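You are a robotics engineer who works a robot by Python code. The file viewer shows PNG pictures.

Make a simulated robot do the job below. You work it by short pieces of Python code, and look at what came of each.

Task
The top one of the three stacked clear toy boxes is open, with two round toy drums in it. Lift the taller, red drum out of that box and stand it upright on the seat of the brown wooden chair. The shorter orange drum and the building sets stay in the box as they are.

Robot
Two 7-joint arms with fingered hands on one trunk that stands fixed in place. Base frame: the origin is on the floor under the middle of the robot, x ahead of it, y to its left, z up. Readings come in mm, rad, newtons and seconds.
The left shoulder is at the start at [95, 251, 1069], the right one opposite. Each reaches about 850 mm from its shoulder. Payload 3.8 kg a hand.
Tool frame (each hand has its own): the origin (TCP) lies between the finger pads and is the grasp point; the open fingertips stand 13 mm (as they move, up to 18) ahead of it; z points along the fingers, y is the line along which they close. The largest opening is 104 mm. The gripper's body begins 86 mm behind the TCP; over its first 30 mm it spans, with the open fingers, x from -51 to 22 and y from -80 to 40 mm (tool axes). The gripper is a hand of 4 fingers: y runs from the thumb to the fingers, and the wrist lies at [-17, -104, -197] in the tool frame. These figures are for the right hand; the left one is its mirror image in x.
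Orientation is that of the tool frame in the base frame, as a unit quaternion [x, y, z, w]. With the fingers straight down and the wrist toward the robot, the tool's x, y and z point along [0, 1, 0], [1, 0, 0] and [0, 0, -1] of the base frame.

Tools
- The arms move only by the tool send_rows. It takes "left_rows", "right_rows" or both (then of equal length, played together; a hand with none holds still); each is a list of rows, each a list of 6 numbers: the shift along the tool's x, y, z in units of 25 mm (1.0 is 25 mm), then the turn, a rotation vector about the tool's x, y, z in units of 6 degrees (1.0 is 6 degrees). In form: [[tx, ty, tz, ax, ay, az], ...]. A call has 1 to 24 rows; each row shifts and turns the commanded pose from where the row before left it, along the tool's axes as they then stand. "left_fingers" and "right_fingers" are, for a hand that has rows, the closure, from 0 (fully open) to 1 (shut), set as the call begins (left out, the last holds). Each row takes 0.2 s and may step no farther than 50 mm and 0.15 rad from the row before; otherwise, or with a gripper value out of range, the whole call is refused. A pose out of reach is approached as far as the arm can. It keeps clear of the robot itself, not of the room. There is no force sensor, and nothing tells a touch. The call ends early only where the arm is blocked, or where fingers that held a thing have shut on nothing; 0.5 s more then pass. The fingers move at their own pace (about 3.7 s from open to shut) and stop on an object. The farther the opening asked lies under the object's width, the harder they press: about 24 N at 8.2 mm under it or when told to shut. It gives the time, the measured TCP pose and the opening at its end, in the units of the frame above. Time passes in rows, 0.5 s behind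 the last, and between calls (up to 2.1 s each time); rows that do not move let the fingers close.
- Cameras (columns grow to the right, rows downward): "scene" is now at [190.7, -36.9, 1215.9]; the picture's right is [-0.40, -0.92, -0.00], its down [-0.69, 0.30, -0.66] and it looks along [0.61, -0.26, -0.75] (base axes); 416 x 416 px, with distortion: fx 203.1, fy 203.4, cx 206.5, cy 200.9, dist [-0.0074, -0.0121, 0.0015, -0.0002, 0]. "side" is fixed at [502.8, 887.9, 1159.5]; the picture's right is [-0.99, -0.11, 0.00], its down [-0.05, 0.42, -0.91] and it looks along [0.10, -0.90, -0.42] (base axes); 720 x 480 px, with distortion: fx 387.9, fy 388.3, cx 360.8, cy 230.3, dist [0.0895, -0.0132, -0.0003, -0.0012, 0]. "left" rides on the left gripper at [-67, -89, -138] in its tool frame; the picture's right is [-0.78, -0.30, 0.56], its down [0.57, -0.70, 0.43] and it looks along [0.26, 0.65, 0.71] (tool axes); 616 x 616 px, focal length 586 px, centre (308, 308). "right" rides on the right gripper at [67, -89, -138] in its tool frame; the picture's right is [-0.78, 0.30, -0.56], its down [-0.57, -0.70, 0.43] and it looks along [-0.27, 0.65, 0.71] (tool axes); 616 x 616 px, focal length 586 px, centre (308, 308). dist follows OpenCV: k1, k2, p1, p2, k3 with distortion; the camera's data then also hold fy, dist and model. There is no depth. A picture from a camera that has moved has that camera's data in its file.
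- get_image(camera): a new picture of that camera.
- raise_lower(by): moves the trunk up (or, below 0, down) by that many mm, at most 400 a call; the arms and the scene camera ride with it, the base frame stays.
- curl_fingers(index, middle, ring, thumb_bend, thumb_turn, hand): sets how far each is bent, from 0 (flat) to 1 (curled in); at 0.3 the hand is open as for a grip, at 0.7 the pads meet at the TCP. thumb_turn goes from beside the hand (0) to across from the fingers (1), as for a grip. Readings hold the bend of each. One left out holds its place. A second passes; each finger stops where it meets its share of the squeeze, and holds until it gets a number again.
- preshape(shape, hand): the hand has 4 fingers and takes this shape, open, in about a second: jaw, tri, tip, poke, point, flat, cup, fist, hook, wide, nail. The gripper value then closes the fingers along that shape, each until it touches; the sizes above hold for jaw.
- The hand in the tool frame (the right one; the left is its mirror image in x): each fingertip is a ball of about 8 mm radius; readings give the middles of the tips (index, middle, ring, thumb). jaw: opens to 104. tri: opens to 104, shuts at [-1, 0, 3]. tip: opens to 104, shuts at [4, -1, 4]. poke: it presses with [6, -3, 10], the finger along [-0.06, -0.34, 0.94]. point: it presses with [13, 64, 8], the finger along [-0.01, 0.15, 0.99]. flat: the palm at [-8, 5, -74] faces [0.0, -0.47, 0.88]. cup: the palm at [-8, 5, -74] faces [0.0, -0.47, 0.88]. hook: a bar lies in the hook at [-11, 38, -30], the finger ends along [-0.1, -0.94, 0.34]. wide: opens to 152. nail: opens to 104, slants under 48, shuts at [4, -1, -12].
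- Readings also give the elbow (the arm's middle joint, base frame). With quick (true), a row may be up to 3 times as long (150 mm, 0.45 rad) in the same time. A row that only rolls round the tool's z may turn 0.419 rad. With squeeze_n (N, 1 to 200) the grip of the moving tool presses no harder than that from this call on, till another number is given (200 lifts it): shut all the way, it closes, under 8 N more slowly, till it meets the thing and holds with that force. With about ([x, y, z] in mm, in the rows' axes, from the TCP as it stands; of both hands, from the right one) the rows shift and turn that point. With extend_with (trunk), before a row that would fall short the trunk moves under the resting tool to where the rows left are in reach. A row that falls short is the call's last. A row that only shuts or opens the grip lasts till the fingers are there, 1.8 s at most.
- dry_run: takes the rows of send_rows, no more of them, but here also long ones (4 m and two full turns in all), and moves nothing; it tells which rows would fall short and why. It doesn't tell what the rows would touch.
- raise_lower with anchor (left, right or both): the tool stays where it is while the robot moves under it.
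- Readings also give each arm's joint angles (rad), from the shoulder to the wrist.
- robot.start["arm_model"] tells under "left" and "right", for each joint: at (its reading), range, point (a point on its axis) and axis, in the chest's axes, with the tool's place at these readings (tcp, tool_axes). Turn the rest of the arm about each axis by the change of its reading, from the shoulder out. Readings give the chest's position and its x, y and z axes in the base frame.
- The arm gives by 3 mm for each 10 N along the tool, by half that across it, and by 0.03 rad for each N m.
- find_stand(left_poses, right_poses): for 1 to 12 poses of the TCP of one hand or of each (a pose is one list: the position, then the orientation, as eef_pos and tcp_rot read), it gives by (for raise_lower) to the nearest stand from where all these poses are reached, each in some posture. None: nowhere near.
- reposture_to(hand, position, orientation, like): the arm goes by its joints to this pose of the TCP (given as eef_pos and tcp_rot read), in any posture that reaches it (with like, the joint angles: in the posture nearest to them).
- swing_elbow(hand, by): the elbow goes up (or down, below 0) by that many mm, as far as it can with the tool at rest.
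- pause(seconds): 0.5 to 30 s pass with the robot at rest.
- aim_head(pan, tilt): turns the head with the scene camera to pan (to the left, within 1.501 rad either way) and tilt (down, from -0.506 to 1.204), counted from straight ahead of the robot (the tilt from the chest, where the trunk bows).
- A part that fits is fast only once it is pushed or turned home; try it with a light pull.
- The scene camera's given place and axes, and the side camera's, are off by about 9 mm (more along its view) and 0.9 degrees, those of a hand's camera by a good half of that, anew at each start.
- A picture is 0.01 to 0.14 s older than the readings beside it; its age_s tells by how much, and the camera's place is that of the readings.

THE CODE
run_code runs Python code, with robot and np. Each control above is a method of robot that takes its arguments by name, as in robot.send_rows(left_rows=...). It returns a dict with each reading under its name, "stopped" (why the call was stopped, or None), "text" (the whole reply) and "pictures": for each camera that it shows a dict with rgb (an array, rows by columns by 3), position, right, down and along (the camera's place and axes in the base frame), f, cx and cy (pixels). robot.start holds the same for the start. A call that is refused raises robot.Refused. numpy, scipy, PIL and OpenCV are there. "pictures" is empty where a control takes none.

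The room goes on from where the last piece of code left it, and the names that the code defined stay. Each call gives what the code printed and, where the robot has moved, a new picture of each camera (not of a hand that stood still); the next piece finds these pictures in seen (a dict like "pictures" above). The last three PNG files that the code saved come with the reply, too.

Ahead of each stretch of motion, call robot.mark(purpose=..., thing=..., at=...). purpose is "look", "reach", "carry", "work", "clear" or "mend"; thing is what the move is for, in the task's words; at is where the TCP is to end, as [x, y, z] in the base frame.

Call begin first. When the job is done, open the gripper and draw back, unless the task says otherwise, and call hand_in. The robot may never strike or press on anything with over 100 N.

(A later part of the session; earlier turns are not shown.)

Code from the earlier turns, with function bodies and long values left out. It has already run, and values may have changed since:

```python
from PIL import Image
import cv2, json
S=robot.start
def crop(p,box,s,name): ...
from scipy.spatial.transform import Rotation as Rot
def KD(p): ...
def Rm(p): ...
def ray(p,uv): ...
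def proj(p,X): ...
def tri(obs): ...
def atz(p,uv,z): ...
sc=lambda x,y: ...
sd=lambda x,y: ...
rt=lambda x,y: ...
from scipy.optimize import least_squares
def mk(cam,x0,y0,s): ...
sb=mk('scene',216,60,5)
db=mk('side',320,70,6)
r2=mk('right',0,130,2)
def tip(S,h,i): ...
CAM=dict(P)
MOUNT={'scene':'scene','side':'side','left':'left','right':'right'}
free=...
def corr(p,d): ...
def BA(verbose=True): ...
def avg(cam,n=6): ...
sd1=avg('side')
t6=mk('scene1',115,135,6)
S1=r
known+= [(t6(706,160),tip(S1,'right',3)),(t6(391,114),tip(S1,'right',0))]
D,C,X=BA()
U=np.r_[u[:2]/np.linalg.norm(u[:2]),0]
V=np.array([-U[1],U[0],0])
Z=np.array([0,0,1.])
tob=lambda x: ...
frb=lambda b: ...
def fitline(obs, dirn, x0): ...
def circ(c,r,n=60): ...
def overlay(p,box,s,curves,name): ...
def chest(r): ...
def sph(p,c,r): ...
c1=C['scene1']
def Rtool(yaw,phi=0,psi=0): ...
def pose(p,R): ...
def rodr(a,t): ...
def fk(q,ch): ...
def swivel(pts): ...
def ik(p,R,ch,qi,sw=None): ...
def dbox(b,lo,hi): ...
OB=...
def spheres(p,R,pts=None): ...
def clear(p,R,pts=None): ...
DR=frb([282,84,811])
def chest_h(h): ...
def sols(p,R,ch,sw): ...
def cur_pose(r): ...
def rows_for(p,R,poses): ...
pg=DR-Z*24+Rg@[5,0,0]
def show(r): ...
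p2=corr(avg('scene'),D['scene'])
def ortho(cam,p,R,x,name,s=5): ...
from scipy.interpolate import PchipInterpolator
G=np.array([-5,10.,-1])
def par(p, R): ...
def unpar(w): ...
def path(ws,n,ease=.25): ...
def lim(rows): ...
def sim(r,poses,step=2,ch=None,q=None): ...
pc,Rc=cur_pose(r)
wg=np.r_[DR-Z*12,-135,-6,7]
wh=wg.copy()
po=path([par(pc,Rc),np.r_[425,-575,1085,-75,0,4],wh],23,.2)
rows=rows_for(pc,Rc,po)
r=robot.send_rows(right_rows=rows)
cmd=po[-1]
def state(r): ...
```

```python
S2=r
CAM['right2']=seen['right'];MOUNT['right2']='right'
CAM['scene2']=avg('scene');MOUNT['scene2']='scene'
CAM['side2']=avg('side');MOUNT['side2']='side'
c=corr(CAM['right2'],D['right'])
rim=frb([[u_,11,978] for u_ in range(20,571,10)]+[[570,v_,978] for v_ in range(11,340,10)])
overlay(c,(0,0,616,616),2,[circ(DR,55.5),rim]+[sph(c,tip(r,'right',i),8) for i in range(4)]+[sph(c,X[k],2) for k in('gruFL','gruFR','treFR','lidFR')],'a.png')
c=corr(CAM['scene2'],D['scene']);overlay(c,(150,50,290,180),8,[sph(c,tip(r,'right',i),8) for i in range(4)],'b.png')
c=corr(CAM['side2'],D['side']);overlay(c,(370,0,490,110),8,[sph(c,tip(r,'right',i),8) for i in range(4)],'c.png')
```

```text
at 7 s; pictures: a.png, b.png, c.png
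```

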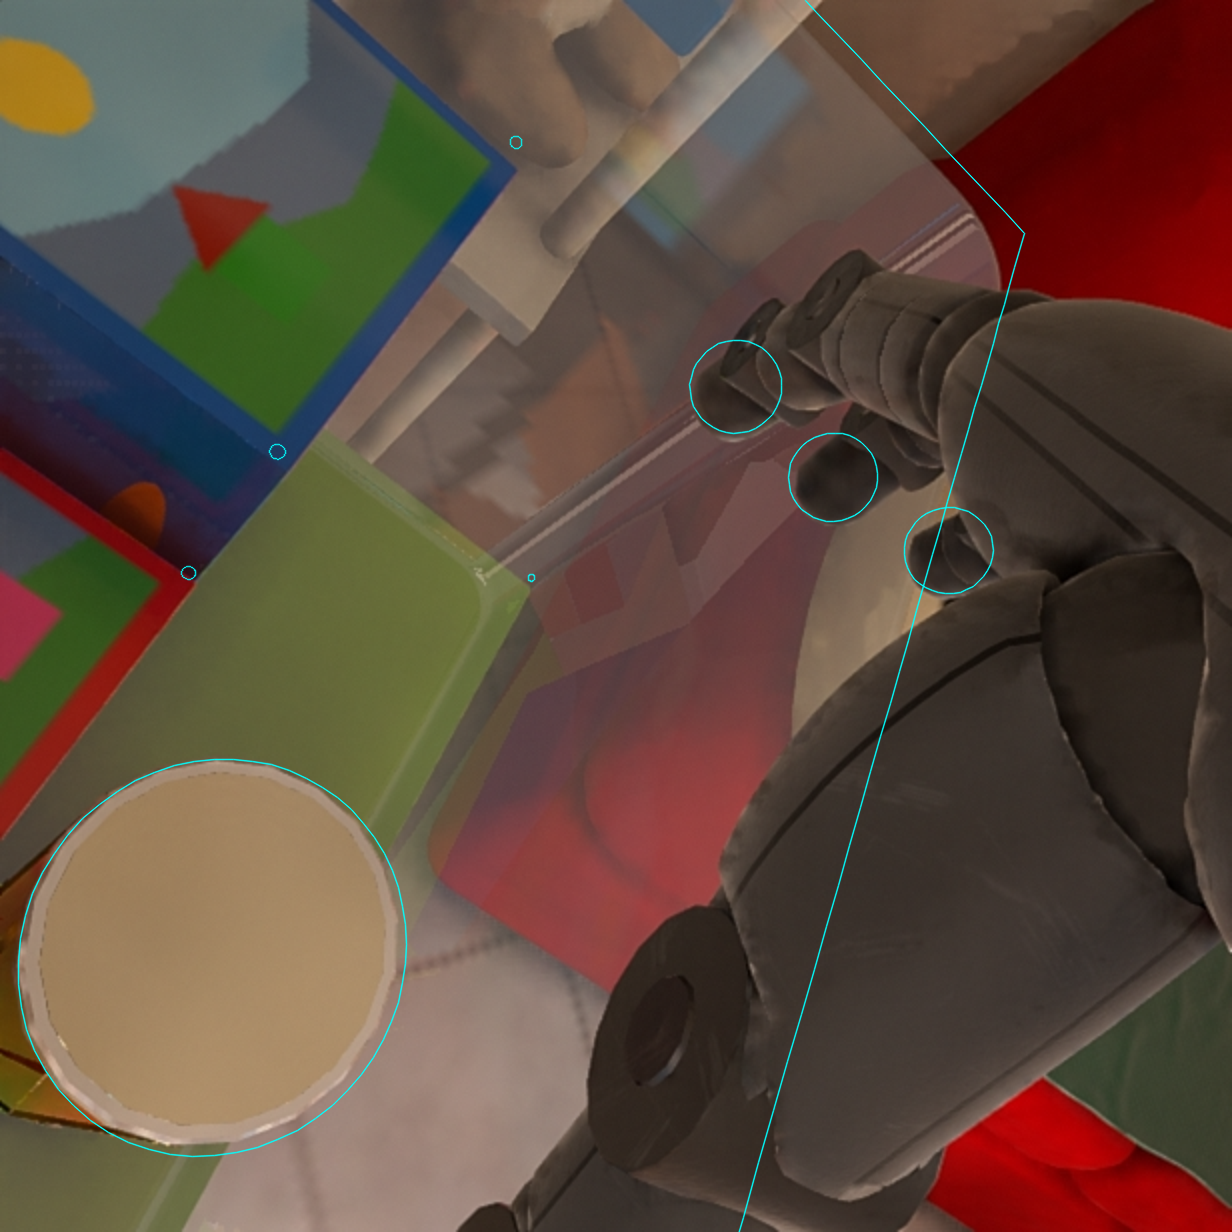

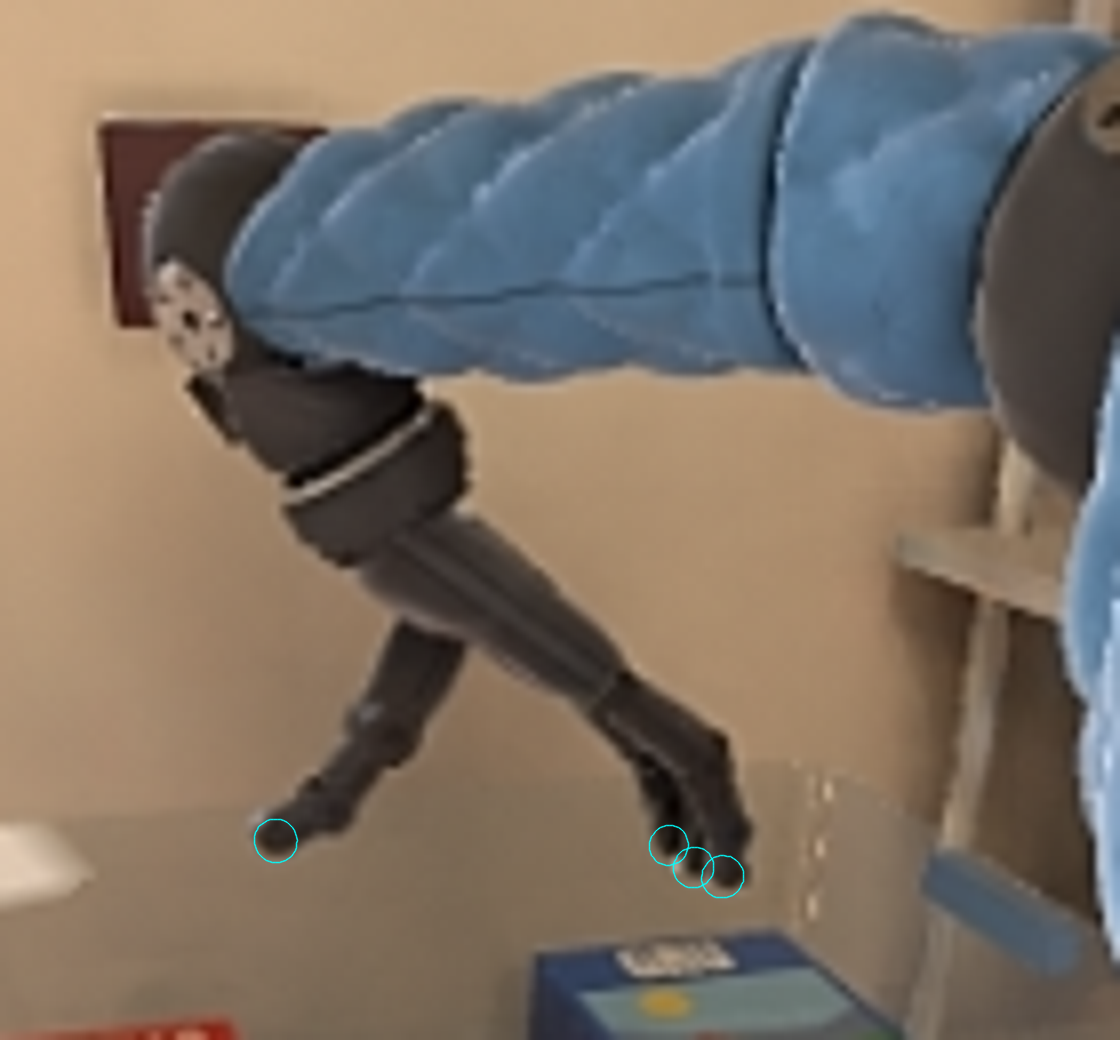

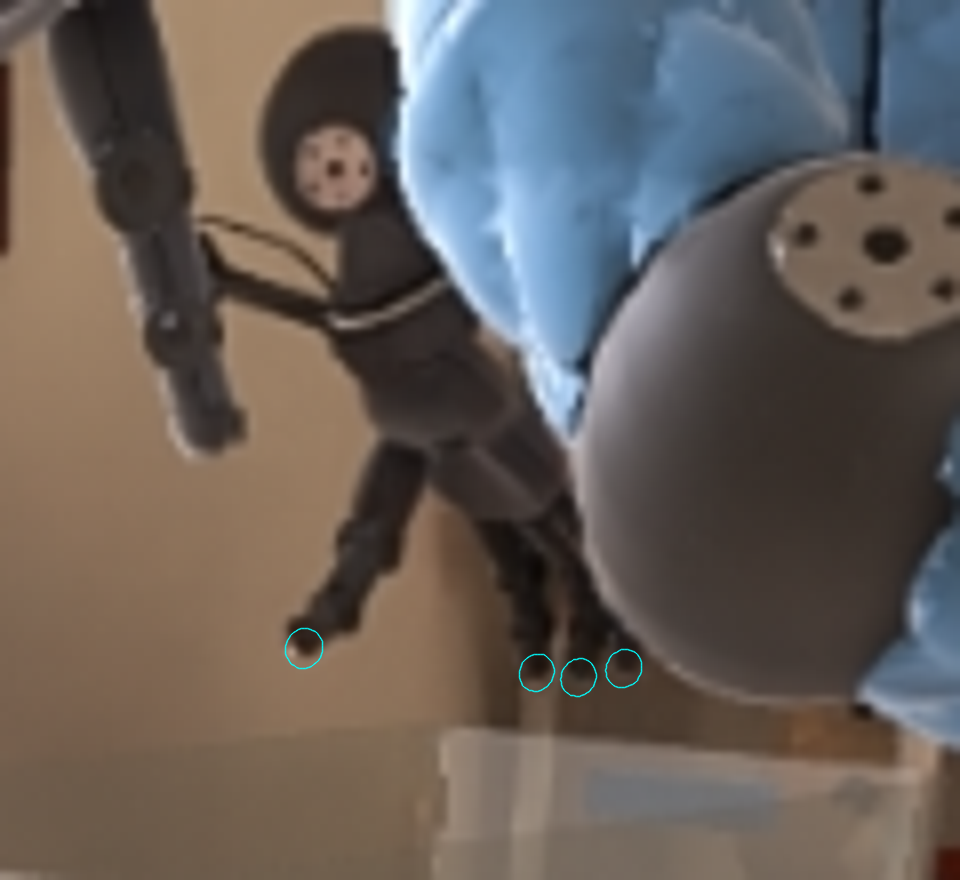

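```python
q2=mk('right2',0,0,2);u8=mk('scene2',150,50,8);e8=mk('side2',370,0,8)
c=corr(CAM['right2'],D['right'])
inner=[(225,772),(300,785),(356,830),(387,930),(372,1010),(322,1080),(250,1120),(170,1125),(100,1090),(55,1030),(41,960),(60,880),(105,820),(160,783)]
outer=[(225,759),(365,822),(401,940),(380,1030),(330,1093),(250,1135),(160,783-13)]
def fitc(c,pl,z):
    Q=np.array([atz(c,q2(*a)[1],z)[:2] for a in pl]);s=least_squares(lambda x:np.linalg.norm(Q-x[:2],axis=1)-x[2],np.r_[Q.mean(0),50]);return s.x,s.fun
cc,res=fitc(c,inner,811);print(cc,res,fitc(c,outer,811))
free['red'].append(('right2',tuple(proj(c,np.r_[cc[:2],811])[0])))
free['gruFL'].append(q2(282,463));free['gruFR'].append(q2(518,171));free['treFR'].append(q2(195,581));free['lidFR'].append(q2(531,590))
known+=[(u8(276,836),tip(r,'right',3)),(u8(727,872),tip(r,'right',2)),(e8(303,636),tip(r,'right',3)),(e8(539,660),tip(r,'right',0)),(e8(581,667),tip(r,'right',1)),(q2(738,397),tip(r,'right',0)),(q2(838,483),tip(r,'right',1))]
D,C,X=BA()
print(tob(X['red']),fitc(C['right2'],inner,X['red'][2]),fitc(C['right2'],outer,X['red'][2]))
print('front rim',fitline([r2(482,255),r2(625,676),r2(552,458),sb(790,400),sb(845,411),t6(620,307),t6(690,298),t6(125,367),t6(1000,258),db(640,210),db(800,187),q2(1000,292)],0,[10,970]))
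```

```text
[ 441.2 -641.2   49.9] [-0.5  0.8  1.  -0.7 -0.6 -0.2  0.1  0.6  0.2  0.1 -0.1 -0.3 -0.5  0.1] (array([ 440.5, -641. ,   53.8]), array([-0.3,  0.6, -0.5,  0.1,  0. ,  0.1,  0.1]))
cost 48.194367308733156 238 grid [ 500.9 -229.6  332.9    0.2]
scene [-0.95, -9.62, 1.24, -0.36, -0.67, -0.14]
side [0.62, 3.58, -1.93, -0.02, 0.7, -0.06]
left [-4.87, -1.12, 5.52, 0.75, 0.55, -0.52]
right [0.41, 2.09, 4.56, -0.05, -0.25, -0.11]
seatFF [848.3 356.4 444.9] [[-0.1, -0.8], [0.2, 0.2]]
seatFN [511.4 283.3 446.5] [[0.0, 0.5], [-0.3, -0.1]]
seatBN [584.  -37.9 450. ] [[-0.0, -0.1], [0.1, 0.1]]
backF [918.2  42.  827.9] [[0.4, -0.0], [0.4, 0.3], [-2.1, -0.5]]
backN [580.  -31.1 829.1] [[-0.1, 0.8], [-0.2, -0.4], [0.1, -0.2]]
win1 [1388.1 -183.2  303.4] [[-0.0, 0.4], [-1.2, -0.9], [2.5, 3.2]]
win2 [1270.5 -306.3  306.4] [[0.1, -0.6], [-0.6, 0.5], [0.5, 0.0]]
plate [1296.4 -256.8  871.9] [[-0.0, -0.5], [0.1, 0.3]]
htip [1183.5 -303.3 1040.9] [[0.0, 0.1], [-0.0, -0.1]]
red [ 442.7 -641.   808. ] [[-0.2, -0.4], [0.3, 0.4], [0.3, -0.2], [0.0, 0.0]]
orange [ 565.1 -505.5  779.6] [[-0.1, -0.2], [0.6, 0.3], [0.3, -0.3], [-0.0, 0.0]]
lidFL [ 580.5 -377.7  615.3] [[0.0, -0.1], [0.4, 0.1], [0.5, -0.4], [0.1, 0.3]]
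casFL [ 660.4 -524.6  863. ] [[-1.1, -1.0], [-0.9, -0.9], [-1.3, 2.7], [0.5, -0.1]]
casFR [ 552.9 -632.9  862.4] [[0.8, 0.4], [-0.2, -0.1], [-1.1, 0.1]]
gruBL [ 560.4 -902.3  878.8] [[-0.1, -0.2], [0.2, 0.2], [0.1, -0.0]]
lid2FL [ 581.2 -379.6  314.6] [[0.2, -0.1], [0.1, 0.1], [-0.2, 0.0]]
lid2FR [ 170.  -797.8  299.8] [[-0.2, -0.0], [0.5, 0.1], [-0.1, -0.4]]
lidFR [ 169.3 -790.6  614.3] [[-0.5, 0.2], [0.1, -0.0], [0.3, -0.4]]
gruFL [ 423.7 -761.5  881.5] [[0.1, 0.3], [-0.1, -0.3], [-0.0, 0.0]]
gruFR [ 310.4 -870.2  880.8] [[-0.4, 0.6], [0.0, -0.1], [0.2, -0.3]]
gruBR [  443.1 -1003.6   881.9] [[0.2, 0.4], [-0.2, -0.3]]
treFR [ 430.4 -752.1  811.5] [[-0.5, 0.2], [-0.3, -0.4], [0.5, 0.4], [-0.1, 0.0]]
casBR [ 682.2 -766.7  861.7] [[0.0, 0.5], [0.1, 0.3], [-0.4, -0.9]]
legBN [592.2 -42.2   0. ] [[-0.2, -0.8], [0.3, 0.1]]
cab [1536.9  513.7    0. ] [[0.2, 0.7], [-0.5, -0.7]]
[[0.6, -0.8], [-0.1, 0.1], [-0.5, -0.7], [1.2, 0.3], [1.1, 2.7], [2.4, -0.1], [0.5, -0.4], [0.0, 1.4], [-1.6, -1.3], [-0.1, -0.2], [0.2, 0.2], [-0.3, 0.2], [0.3, 0.9], [-0.0, 0.9], [-0.1, 0.7], [-0.9, -1.0], [-3.7, -0.2]]
[282.5  86.1 808. ] (array([ 442.7, -641.1,   51. ]), array([-0.5,  0.8,  1. , -0.7, -0.6, -0.3,  0.1,  0.6,  0.2,  0.1, -0. , -0.3, -0.5,  0.1])) (array([ 442. , -640.9,   54.9]), array([-0.4,  0.6, -0.5,  0.1,  0. ,  0.1,  0.1]))
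front rim (array([ 10.7, 976.2]), array([ 1.2, -0.6,  0.6, -1.7, -1.7, -0.8, -0.7,  0.7, -0.3,  1.6,  2.1,  0.5]))
at 7 s; pictures: none, as the robot has not moved
```

```python
DR=np.array([442.4,-641,808.])
wg=np.r_[DR-Z*12,-135,-6,7];w1=wg.copy();w1[2]=855
robot.mark(purpose="reach",thing="red drum",at=[float(v) for v in unpar(wg)[0]])
r=robot.curl_fingers(thumb_bend=0.28,hand='right');show(r)
def go(ws,n,ease=.3,dry=False,**kw):
    global cmd,r
    po=path([par(*cmd)]+list(ws),n,ease);rows=rows_for(*cmd,po);print('lim',lim(rows))
    if dry:
        print(robot.dry_run(right_rows=rows)['text']);return po
    r=robot.send_rows(right_rows=rows,**kw);cmd=po[-1];show(r);state(r)
go([w1],9)
```

```text
stopped None t 9.1
  right_eef_pos [451.3, -634.7, 1033.2]
  right_tcp_rot [0.921, -0.384, 0.001, -0.066]
  right_opening 130.9
  right_bend [0.14, 0.16, 0.12, 0.31, 0.96]
  right_fingertips [[14.2, 83.4, -14.2], [-11.0, 84.0, -12.2], [-37.0, 84.1, -16.0], [2.4, -62.3, 1.8]]
  right_joint angles [-0.234, 2.26, 0.166, 1.203, 1.864, -1.827, 2.124]
  right_elbow [210.1, -495.3, 1245.6]
  chest position [79.2, -2.2, 1072.2]
  left_eef_pos [596.4, -26.1, 1146.1]
lim (np.float64(25.5), np.float64(0.008))
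stopped None t 11.3
  right_eef_pos [455.2, -637.3, 855.7]
  right_tcp_rot [0.92, -0.383, -0.021, -0.077]
  right_opening 130.9
  right_bend [0.14, 0.16, 0.12, 0.31, 0.96]
  right_fingertips [[14.2, 83.4, -14.2], [-11.0, 84.0, -12.2], [-37.0, 84.1, -16.0], [2.4, -62.3, 1.8]]
  right_joint angles [-0.553, 2.14, 0.194, 1.3, 1.836, -1.527, 2.279]
  right_elbow [237.2, -520.0, 1179.4]
  chest position [79.4, -2.4, 1072.2]
  left_eef_pos [596.6, -26.2, 1146.0]
par [ 444.6 -640.9  855.9 -134.8   -5.6    7.3] err [2.2 0.1 1. ] fk-read [-3.7  1.4  3.1] sw 43 {'front': (29, 12), 'left': (150, 4), 'right': (199, 11), 'cas': (53, 13), 'tre': (55, 11), 'gru': (45, 11)}
at 11 s; pictures: scene, right, side
```

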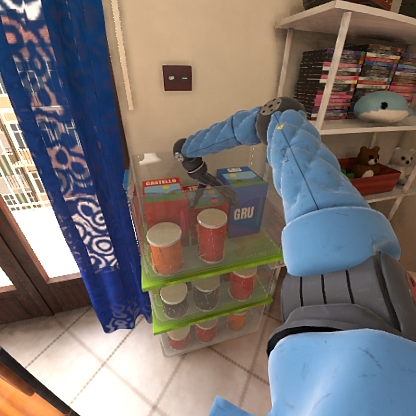

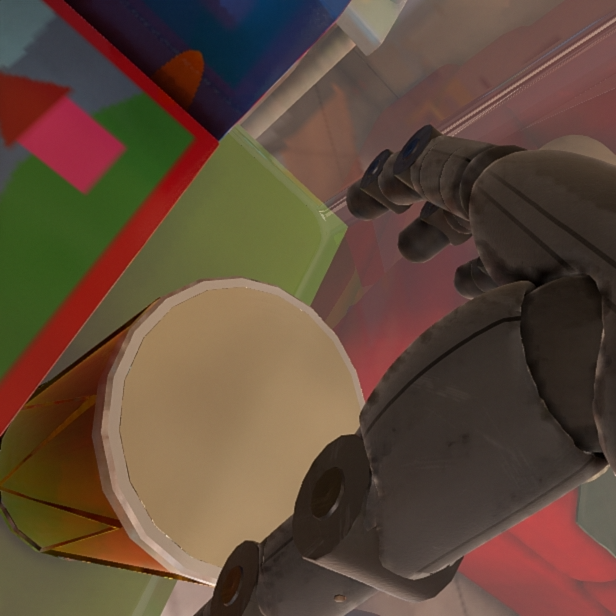

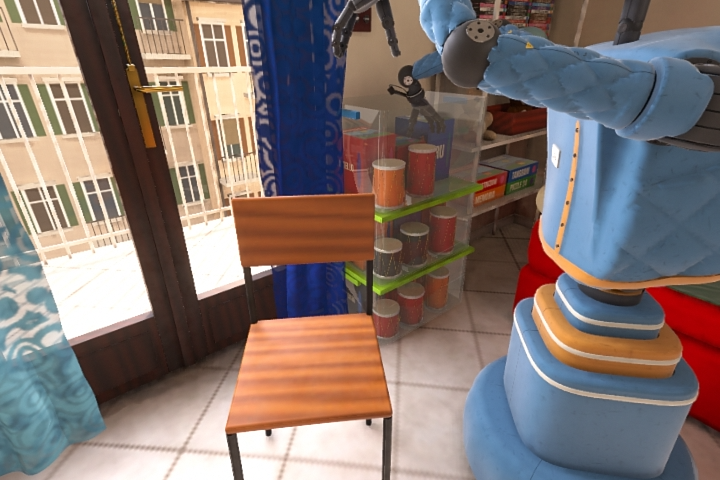

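```python
def views(r,dr,extra=[],sb_=(160,110,290,270),db_=(370,50,490,210)):
    cur=[circ(dr,55),circ(dr,51),circ(dr-Z*185,55)]+extra
    c=corr(robot.get_image(camera='right')['pictures']['right'],D['right']);overlay(c,(0,0,616,616),2,cur+[sph(c,tip(r,'right',i),8) for i in range(4)],'a.png')
    c2=corr(avg('scene',3),D['scene']);overlay(c2,sb_,7,cur[:1]+cur[2:]+[sph(c2,tip(r,'right',i),8) for i in range(4)],'b.png')
    c3=corr(avg('side',3),D['side']);overlay(c3,db_,7,cur[:1]+cur[2:]+[sph(c3,tip(r,'right',i),8) for i in range(4)],'c.png')
    return c,c2,c3
v3=views(r,DR);S3=r
sim(r,path([w1,wg],4),1)
pp,RR=unpar(wg);print(tob(pp+np.array(r['right_fingertips'])@RR.T)-tob(DR))
```

```text
0 [ 453.  -637.4  843.6] e 0.0 [-0.62, 2.15, 0.21, 1.27, 1.85, -1.5, 2.27] sw 44 el [ 247.2 -517.9 1171.7] front (28, 12)
1 [ 453.  -637.4  825.2] e 0.0 [-0.67, 2.15, 0.22, 1.26, 1.85, -1.47, 2.28] sw 46 el [ 252.2 -517.9 1163.9] front (28, 12)
2 [ 453.  -637.4  806.8] e 0.0 [-0.72, 2.15, 0.23, 1.25, 1.86, -1.43, 2.29] sw 47 el [ 257.6 -517.4 1155.6] front (28, 12)
3 [ 453.  -637.4  795.7] e 0.0 [-0.76, 2.15, 0.24, 1.24, 1.86, -1.41, 2.29] sw 48 el [ 261.1 -516.9 1150.5] front (28, 12)
[[ 74.5  19.3  -9.9]
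 [ 74.8  -6.   -9.3]
 [ 75.3 -31.5  -2.8]
 [-72.1   8.2  -6.8]]
at 11 s; pictures: a.png, b.png, c.png
```

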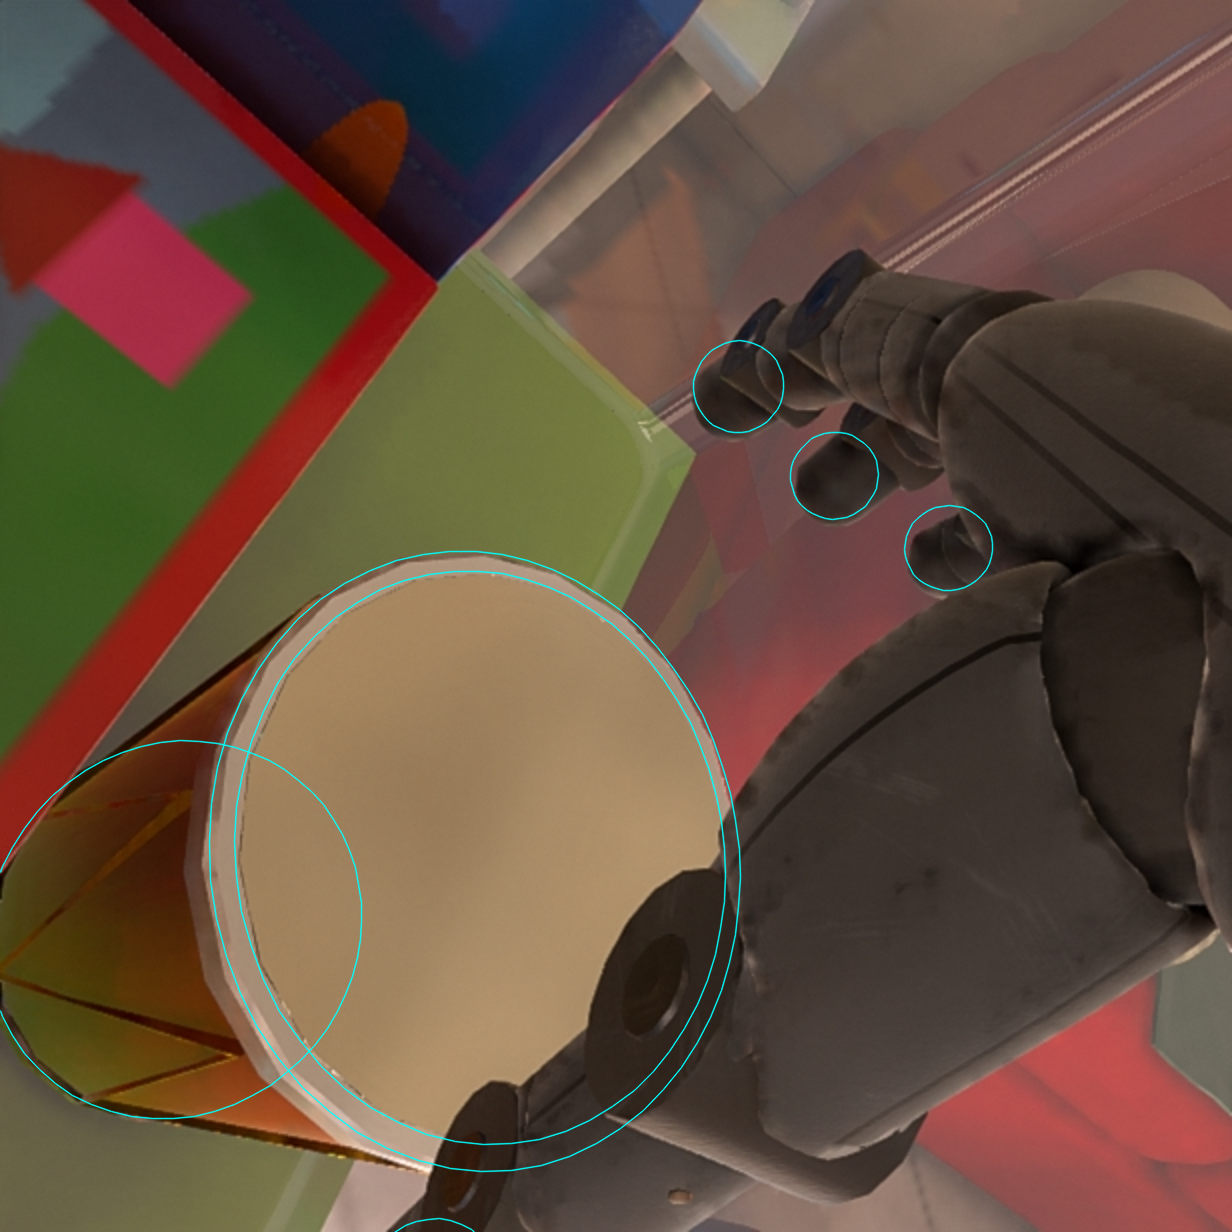

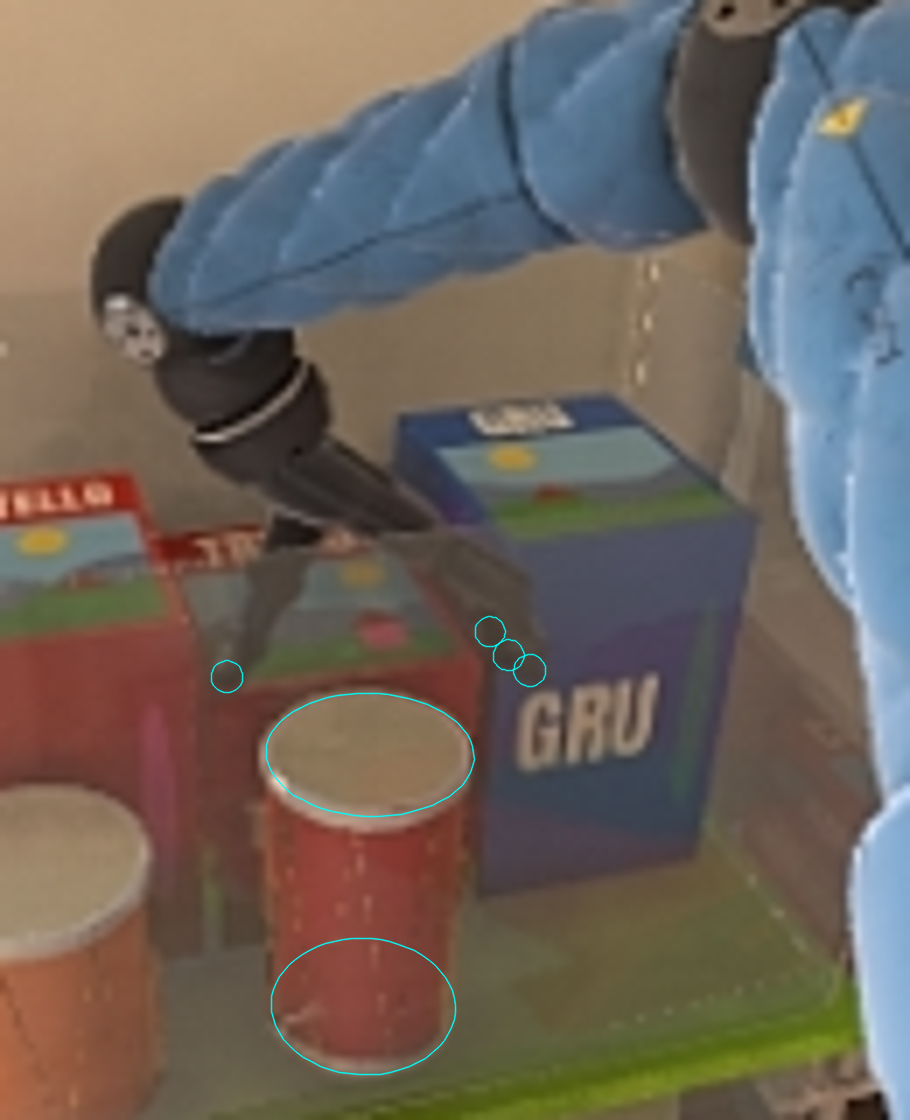

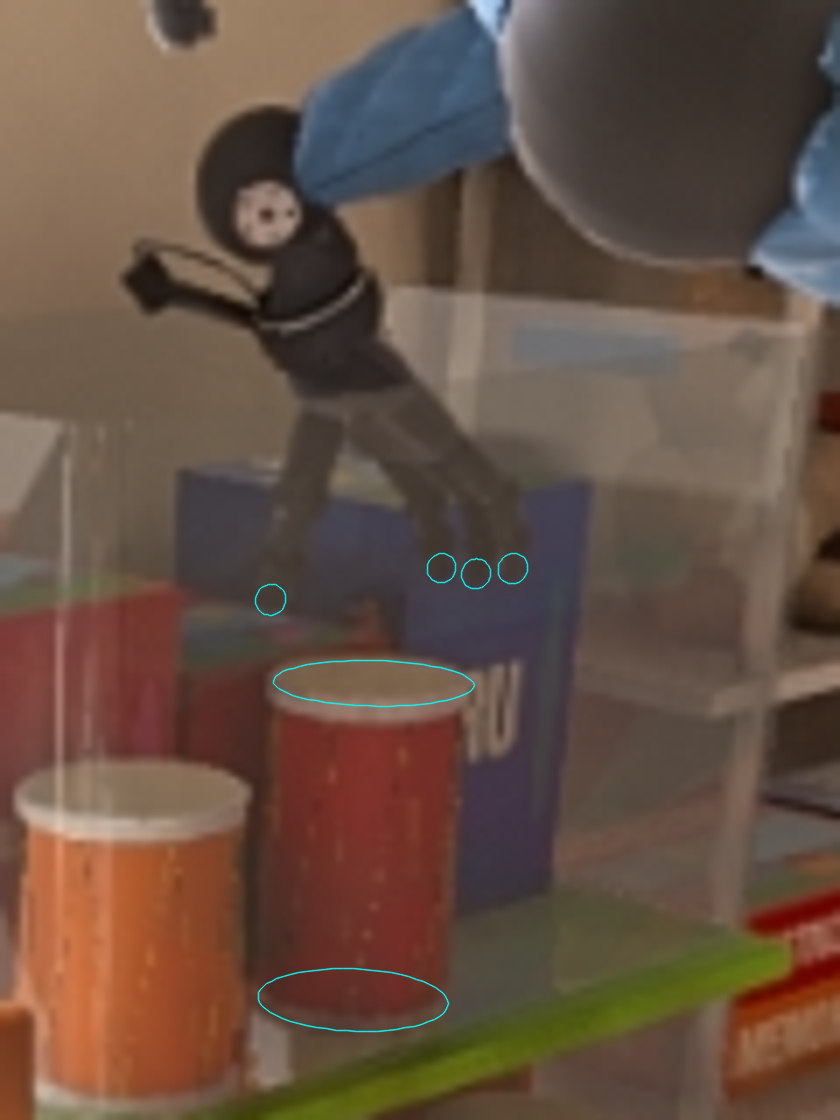

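```python
wg=np.r_[DR-Z*15.5-V*3,-135,-6,7]
robot.mark(purpose="reach",thing="red drum",at=[float(v) for v in unpar(wg)[0]])
go([wg],6)
pp,RR=cur_pose(r);print(tob(pp+np.array(r['right_fingertips'])@RR.T)-tob(DR))
if r['stopped'] is None and np.linalg.norm(pp-cmd[0])<5:
    r=robot.curl_fingers(index=.5,middle=.5,ring=.5,thumb_bend=.6,hand='right');show(r);state(r)
    pp,RR=cur_pose(r);print(tob(pp+np.array(r['right_fingertips'])@RR.T)-tob(DR))
    print(r['text'][:300])
v4=views(r,DR)
```

```text
lim (np.float64(13.5), np.float64(0.0))
stopped None t 12.8
  right_eef_pos [451.1, -635.4, 794.4]
  right_tcp_rot [0.92, -0.384, -0.022, -0.077]
  right_opening 131.0
  right_bend [0.14, 0.16, 0.12, 0.31, 0.96]
  right_fingertips [[14.2, 83.4, -14.2], [-11.0, 84.0, -12.2], [-37.0, 84.1, -16.0], [2.4, -62.3, 1.8]]
  right_joint angles [-0.716, 2.133, 0.225, 1.295, 1.838, -1.407, 2.325]
  right_elbow [252.3, -519.9, 1154.3]
  chest position [79.6, -1.8, 1072.2]
  left_eef_pos [596.6, -26.3, 1145.9]
par [ 440.5 -639.   794.6 -135.    -5.7    7.2] err [ 0.2 -0.1  2.2] fk-read [-3.1  2.4  3.3] sw 47 {'front': (25, 12), 'left': (138, 0), 'right': (197, 11), 'cas': (51, 3), 'tre': (44, 11), 'gru': (49, 11)}
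[[ 74.5  16.5 -11.4]
 [ 74.7  -8.8 -10.9]
 [ 75.2 -34.3  -4.6]
 [-72.1   5.4  -7.8]]
stopped None t 14.1
  right_eef_pos [450.7, -636.1, 796.2]
  right_tcp_rot [0.92, -0.385, -0.025, -0.07]
  right_opening 103.0
  right_bend [0.33, 0.29, 0.35, 0.35, 0.95]
  right_fingertips [[12.6, 61.2, -3.4], [-10.6, 63.4, -3.6], [-34.2, 55.2, -3.7], [4.9, -57.3, 2.3]]
  right_joint angles [-0.719, 2.14, 0.223, 1.292, 1.836, -1.414, 2.327]
  right_elbow [252.3, -518.1, 1153.3]
  chest position [79.3, -1.6, 1072.2]
  left_eef_pos [596.4, -26.1, 1145.9]
par [ 440.1 -639.7  796.6 -135.1   -5.7    6.3] err [-0.2 -0.8  4. ] fk-read [-3.4  2.2  3.1] sw 47 {'front': (25, 12), 'left': (136, 0), 'right': (197, 11), 'cas': (51, 14), 'tre': (44, 11), 'gru': (48, 11)}
[[ 51.9  14.3 -16.4]
 [ 54.   -8.8 -14.1]
 [ 45.8 -32.1 -10.8]
 [-66.5   8.   -8.3]]
clock: 14.1
left_eef_pos: [596.4, -26.1, 1145.9]
left_tcp_rot: [0.707, 0.707, 0.0, -0.001]
left_opening: 103.7
left_shape: jaw
left_bend: [0.3, 0.3, 0.3, 0.3, 0.98]
left_fingertips: [[-11.9, 60.0, 3.0], [10.7, 60.8, 4.2], [35.2, 60.8, 0.0], [0.0, -60.2, 1.0]]
left_joint angles: [1.948, -0.096, -0.81
at 14 s; pictures: scene, right, side, a.png, b.png, c.png
```

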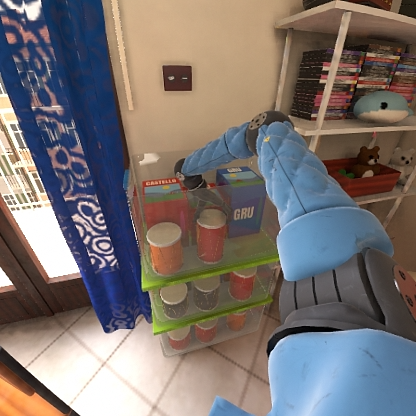

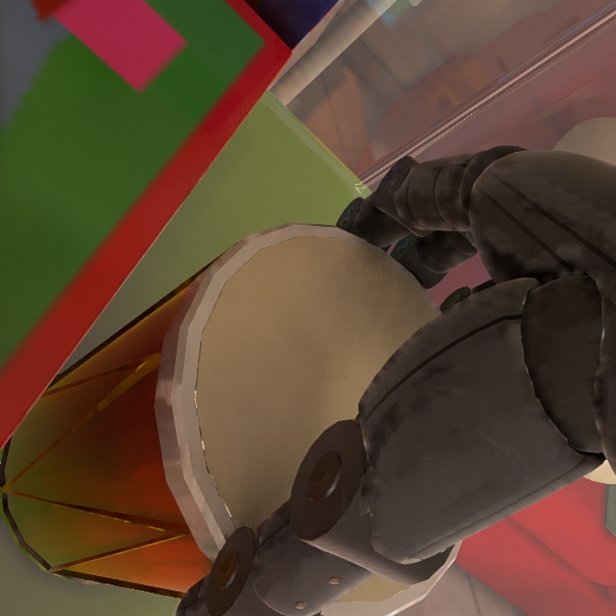

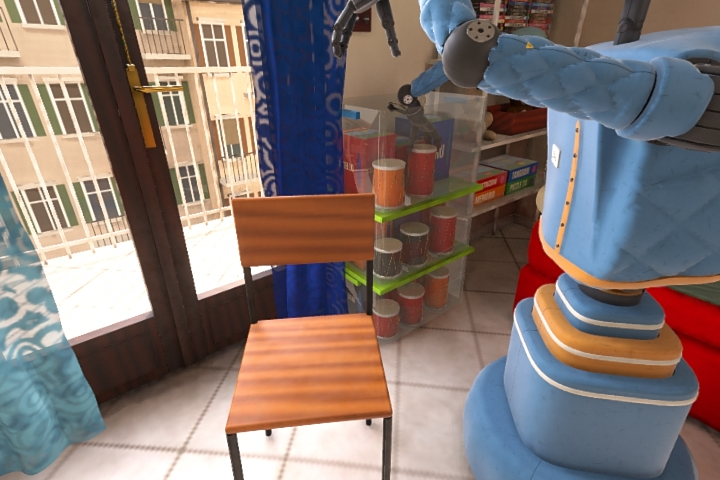

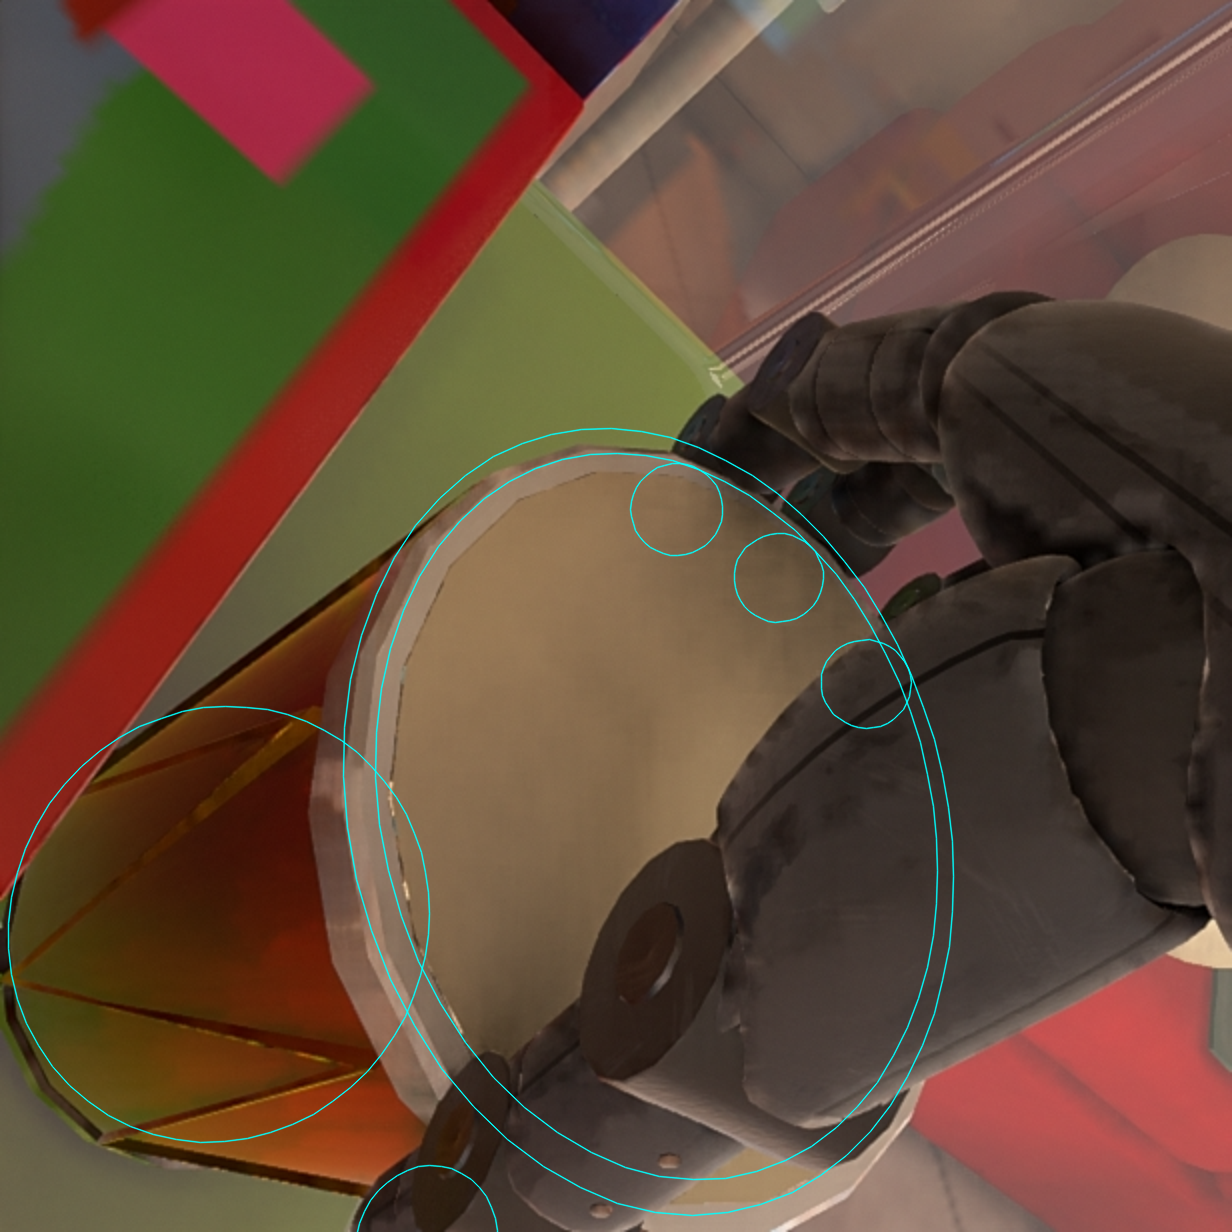

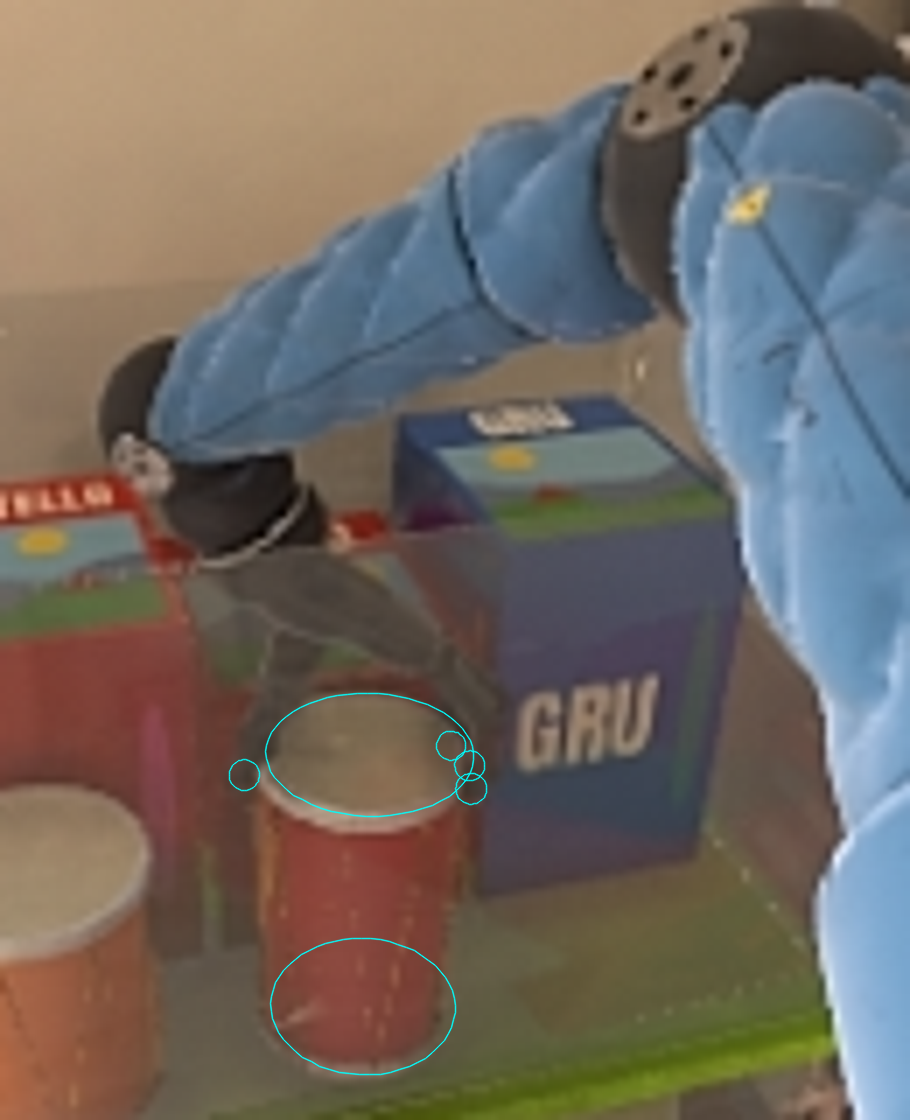

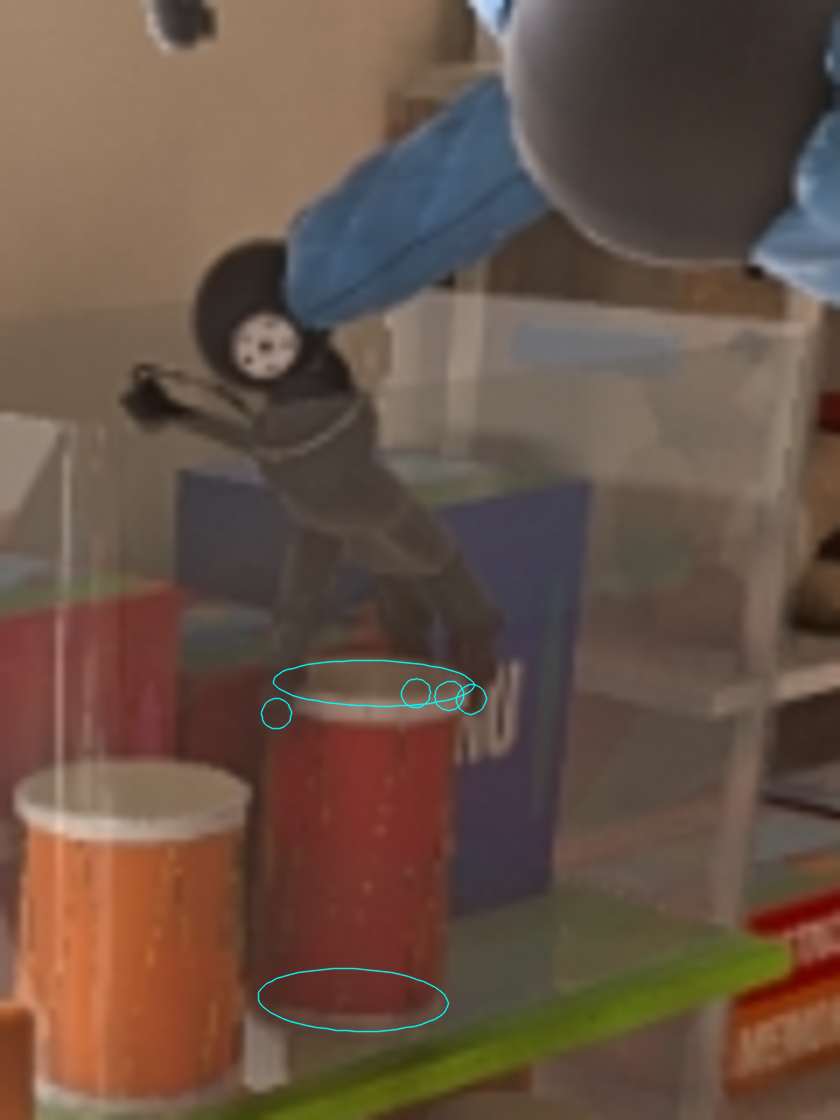

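```python
S4=r;pG,RG_=cur_pose(r)
DRg=DR-U*4-V*1
dtop=RG_.T@(DRg-pG);dax=RG_.T@(-Z);print(dtop,dax.round(3).tolist())
def drumpts(p,R):
    t=p+R@dtop;a=R@dax;e1=np.cross(a,[1,0,0]);e1/=np.linalg.norm(e1);e2=np.cross(a,e1);an=np.linspace(0,2*np.pi,24,endpoint=False)
    return np.concatenate([t+a*h+55*(np.outer(np.cos(an),e1)+np.outer(np.sin(an),e2)) for h in np.linspace(0,185,12)])
def sim(r,poses,step=2,ch=None,q=None):
    q=np.array(r['right_joint angles']) if q is None else q;ch=chest(r) if ch is None else ch
    for i,(p,R) in enumerate(poses):
        q,e=ik(p,R,ch,q);pts=fk(q,ch)[2];cl=clear(p,R,pts);k=min(cl,key=lambda k:cl[k][0])
        b=tob(drumpts(p,R));dd={k:round(dbox(b,*OB[k]).min()) for k in OB};k2=min(dd,key=dd.get)
        if i%step==step-1 or i==len(poses)-1: print(i,p,'e',round(e,1),q.round(2).tolist(),'sw',round(swivel(pts)),'d',round(np.linalg.norm(pts[5]-pts[1])),'el',pts[3],k,cl[k],'drum',k2,dd[k2])
    return q
g=wg[:3]+V*3
L=[np.r_[g[:2],835,-135,-6,6.5],np.r_[g[:2],940,-135,-6,6.5],np.r_[(g+V*3)[:2],1010,-125,-5,6.5],np.r_[(g+V*8)[:2],1110,-95,-3,3],np.r_[(g+V*2)[:2],1185,-65,-3,0]]
po=go(L,24,.2,dry=True);q=sim(r,po)
L2=[np.r_[405,-560,1195,-35,-4,0],np.r_[385,-400,1180,0,-6,0],np.r_[390,-250,1100,25,-6,3],np.r_[420,-80,930,42,-6,6.5],np.r_[480,100,850,45,-6,6.5]]
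po2=path([L[-1]]+L2,24,.2);q=sim(r,po2,q=q)
print(robot.dry_run(right_rows=rows_for(*cmd,(po+po2)[1::2]))['text'])
```

```text
[ -4.6   4.1 -11.9] [0.1, 0.11, 0.989]
lim (np.float64(26.9), np.float64(0.089))
every row is in reach
right fingertips at the last pose, as now bent (base frame): [[481.0, -680.0, 1189.0], [460.0, -692.0, 1190.0], [436.0, -694.0, 1191.0], [423.0, -576.0, 1184.0]]
1 [ 452.  -636.4  808.7] e 0.0 [-0.72, 2.15, 0.23, 1.26, 1.85, -1.44, 2.29] sw 47 d 536 el [ 256.6 -516.9 1156.6] front (26, 12) drum front 15
3 [ 453.  -637.4  847.6] e 0.0 [-0.62, 2.15, 0.21, 1.26, 1.85, -1.52, 2.27] sw 44 d 536 el [ 247.6 -516.3 1173.1] front (28, 12) drum tre 14
5 [ 453.  -637.4  901.4] e 0.0 [-0.49, 2.17, 0.2, 1.25, 1.85, -1.62, 2.22] sw 41 d 537 el [ 236.1 -513.5 1194.3] front (28, 12) drum tre 14
7 [ 453.2 -637.5  955.2] e 0.0 [-0.4, 2.2, 0.19, 1.22, 1.86, -1.72, 2.15] sw 39 d 542 el [ 228.4 -507.3 1214.1] front (30, 12) drum tre 14
9 [ 454.4 -637.7 1007.6] e 0.0 [-0.27, 2.23, 0.18, 1.24, 1.8, -1.75, 1.99] sw 36 d 540 el [ 212.5 -502.7 1234.6] front (57, 9) drum front 20
11 [ 454.9 -637.7 1049. ] e 0.0 [-0.17, 2.24, 0.18, 1.26, 1.74, -1.75, 1.83] sw 33 d 536 el [ 196.7 -499.3 1249.6] front (96, 13) drum front 23
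13 [ 454.9 -637.7 1080. ] e 0.0 [-0.08, 2.25, 0.18, 1.3, 1.68, -1.73, 1.67] sw 31 d 529 el [ 180.7 -498.1 1259.3] front (117, 13) drum front 28
15 [ 454.  -637.1 1108. ] e 0.0 [0.0, 2.25, 0.18, 1.33, 1.63, -1.7, 1.51] sw 28 d 524 el [ 164.5 -498.3 1265.5] front (139, 13) drum front 31
17 [ 451.8 -635.8 1135.5] e 0.0 [0.08, 2.24, 0.2, 1.35, 1.6, -1.67, 1.33] sw 24 d 522 el [ 149.  -499.3 1269.1] front (164, 13) drum front 35
19 [ 448.5 -633.8 1160.6] e 0.0 [0.15, 2.23, 0.21, 1.36, 1.59, -1.64, 1.16] sw 19 d 520 el [ 133.8 -501.8 1269.6] front (187, 13) drum front 36
21 [ 445.5 -632.1 1177.2] e 0.0 [0.2, 2.21, 0.23, 1.36, 1.58, -1.62, 1.02] sw 16 d 520 el [ 123.7 -504.4 1268. ] front (203, 13) drum front 41
23 [ 444.1 -631.3 1183.7] e 0.0 [0.22, 2.21, 0.24, 1.36, 1.59, -1.61, 0.97] sw 14 d 520 el [ 119.6 -505.6 1266.9] front (209, 13) drum front 44
1 [ 434.1 -619.7 1187.2] e 0.0 [0.3, 2.18, 0.23, 1.43, 1.59, -1.62, 0.91] sw 10 d 508 el [ 104.6 -511.8 1260.1] front (214, 13) drum front 36
3 [ 413.3 -585.7 1192.3] e 0.0 [0.46, 2.11, 0.24, 1.57, 1.61, -1.65, 0.77] sw 1 d 480 el [  78.2 -524.  1241.6] front (227, 13) drum front 36
5 [ 393.2 -526.1 1193. ] e 0.0 [0.6, 2.03, 0.28, 1.75, 1.7, -1.68, 0.63] sw -9 d 444 el [  62.1 -535.6 1219.1] front (219, 11) drum front 41
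7 [ 378.8 -446.6 1185.8] e 0.0 [0.63, 2.0, 0.38, 1.93, 1.85, -1.65, 0.56] sw -11 d 403 el [  59.5 -539.  1211.6] front (214, 11) drum front 49
9 [ 374.9 -357.2 1166.6] e 0.0 [0.54, 2.03, 0.5, 2.09, 2.02, -1.49, 0.52] sw -4 d 363 el [  67.3 -533.3 1224.3] front (214, 9) drum front 101
11 [ 377.4 -277.  1118.5] e 0.0 [0.38, 2.1, 0.59, 2.25, 2.09, -1.25, 0.51] sw 12 d 320 el [  88.3 -520.3 1247.9] front (212, 9) drum front 160
13 [ 383.3 -205.  1057.8] e 0.0 [0.16, 2.26, 0.67, 2.39, 2.04, -0.96, 0.59] sw 31 d 284 el [ 127.6 -487.7 1287.1] front (236, 9) drum front 211
15 [ 394.9 -144.1  985.7] e 0.0 [-0.09, 2.5, 0.7, 2.45, 1.81, -0.66, 0.8] sw 46 d 268 el [ 193.7 -427.2 1321.9] front (279, 12) drum front 253
17 [411.4 -73.7 923.8] e 0.0 [-0.75, 2.55, 1.19, 2.37, 1.38, -1.0, 1.1] sw 26 d 289 el [ 330.9 -408.6 1224.6] front (248, 26) drum front 305
19 [436.4   8.1 880.5] e 39.7 [-1.13, 2.55, 1.36, 2.27, 1.11, -0.95, 1.06] sw 12 d 316 el [ 371.4 -407.4 1130.1] front (157, 26) drum front 371
21 [459.1  69.7 857.2] e 85.0 [-1.13, 2.55, 1.24, 2.21, 0.95, -0.67, 1.13] sw 15 d 332 el [ 371.7 -408.2 1126.6] front (154, 26) drum front 425
23 [469.4  96.4 849.6] e 106.8 [-1.13, 2.55, 1.2, 2.19, 0.88, -0.58, 1.18] sw 17 d 338 el [ 371.8 -408.5 1125.7] front (153, 26) drum front 449
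right hand would fall short: row 22, 23, 24 (row 22: joint 2 at its end (1 is at the shoulder); short by 72.0 mm and 0.035 rad; another posture of the arm reaches the last pose; with extend_with the robot looks for a place from which the rows are in reach)
right fingertips at the last pose, as now bent (base frame): [[505.0, 149.0, 845.0], [524.0, 133.0, 847.0], [534.0, 112.0, 850.0], [427.0, 61.0, 854.0]]
at 14 s; pictures: scene, side
```

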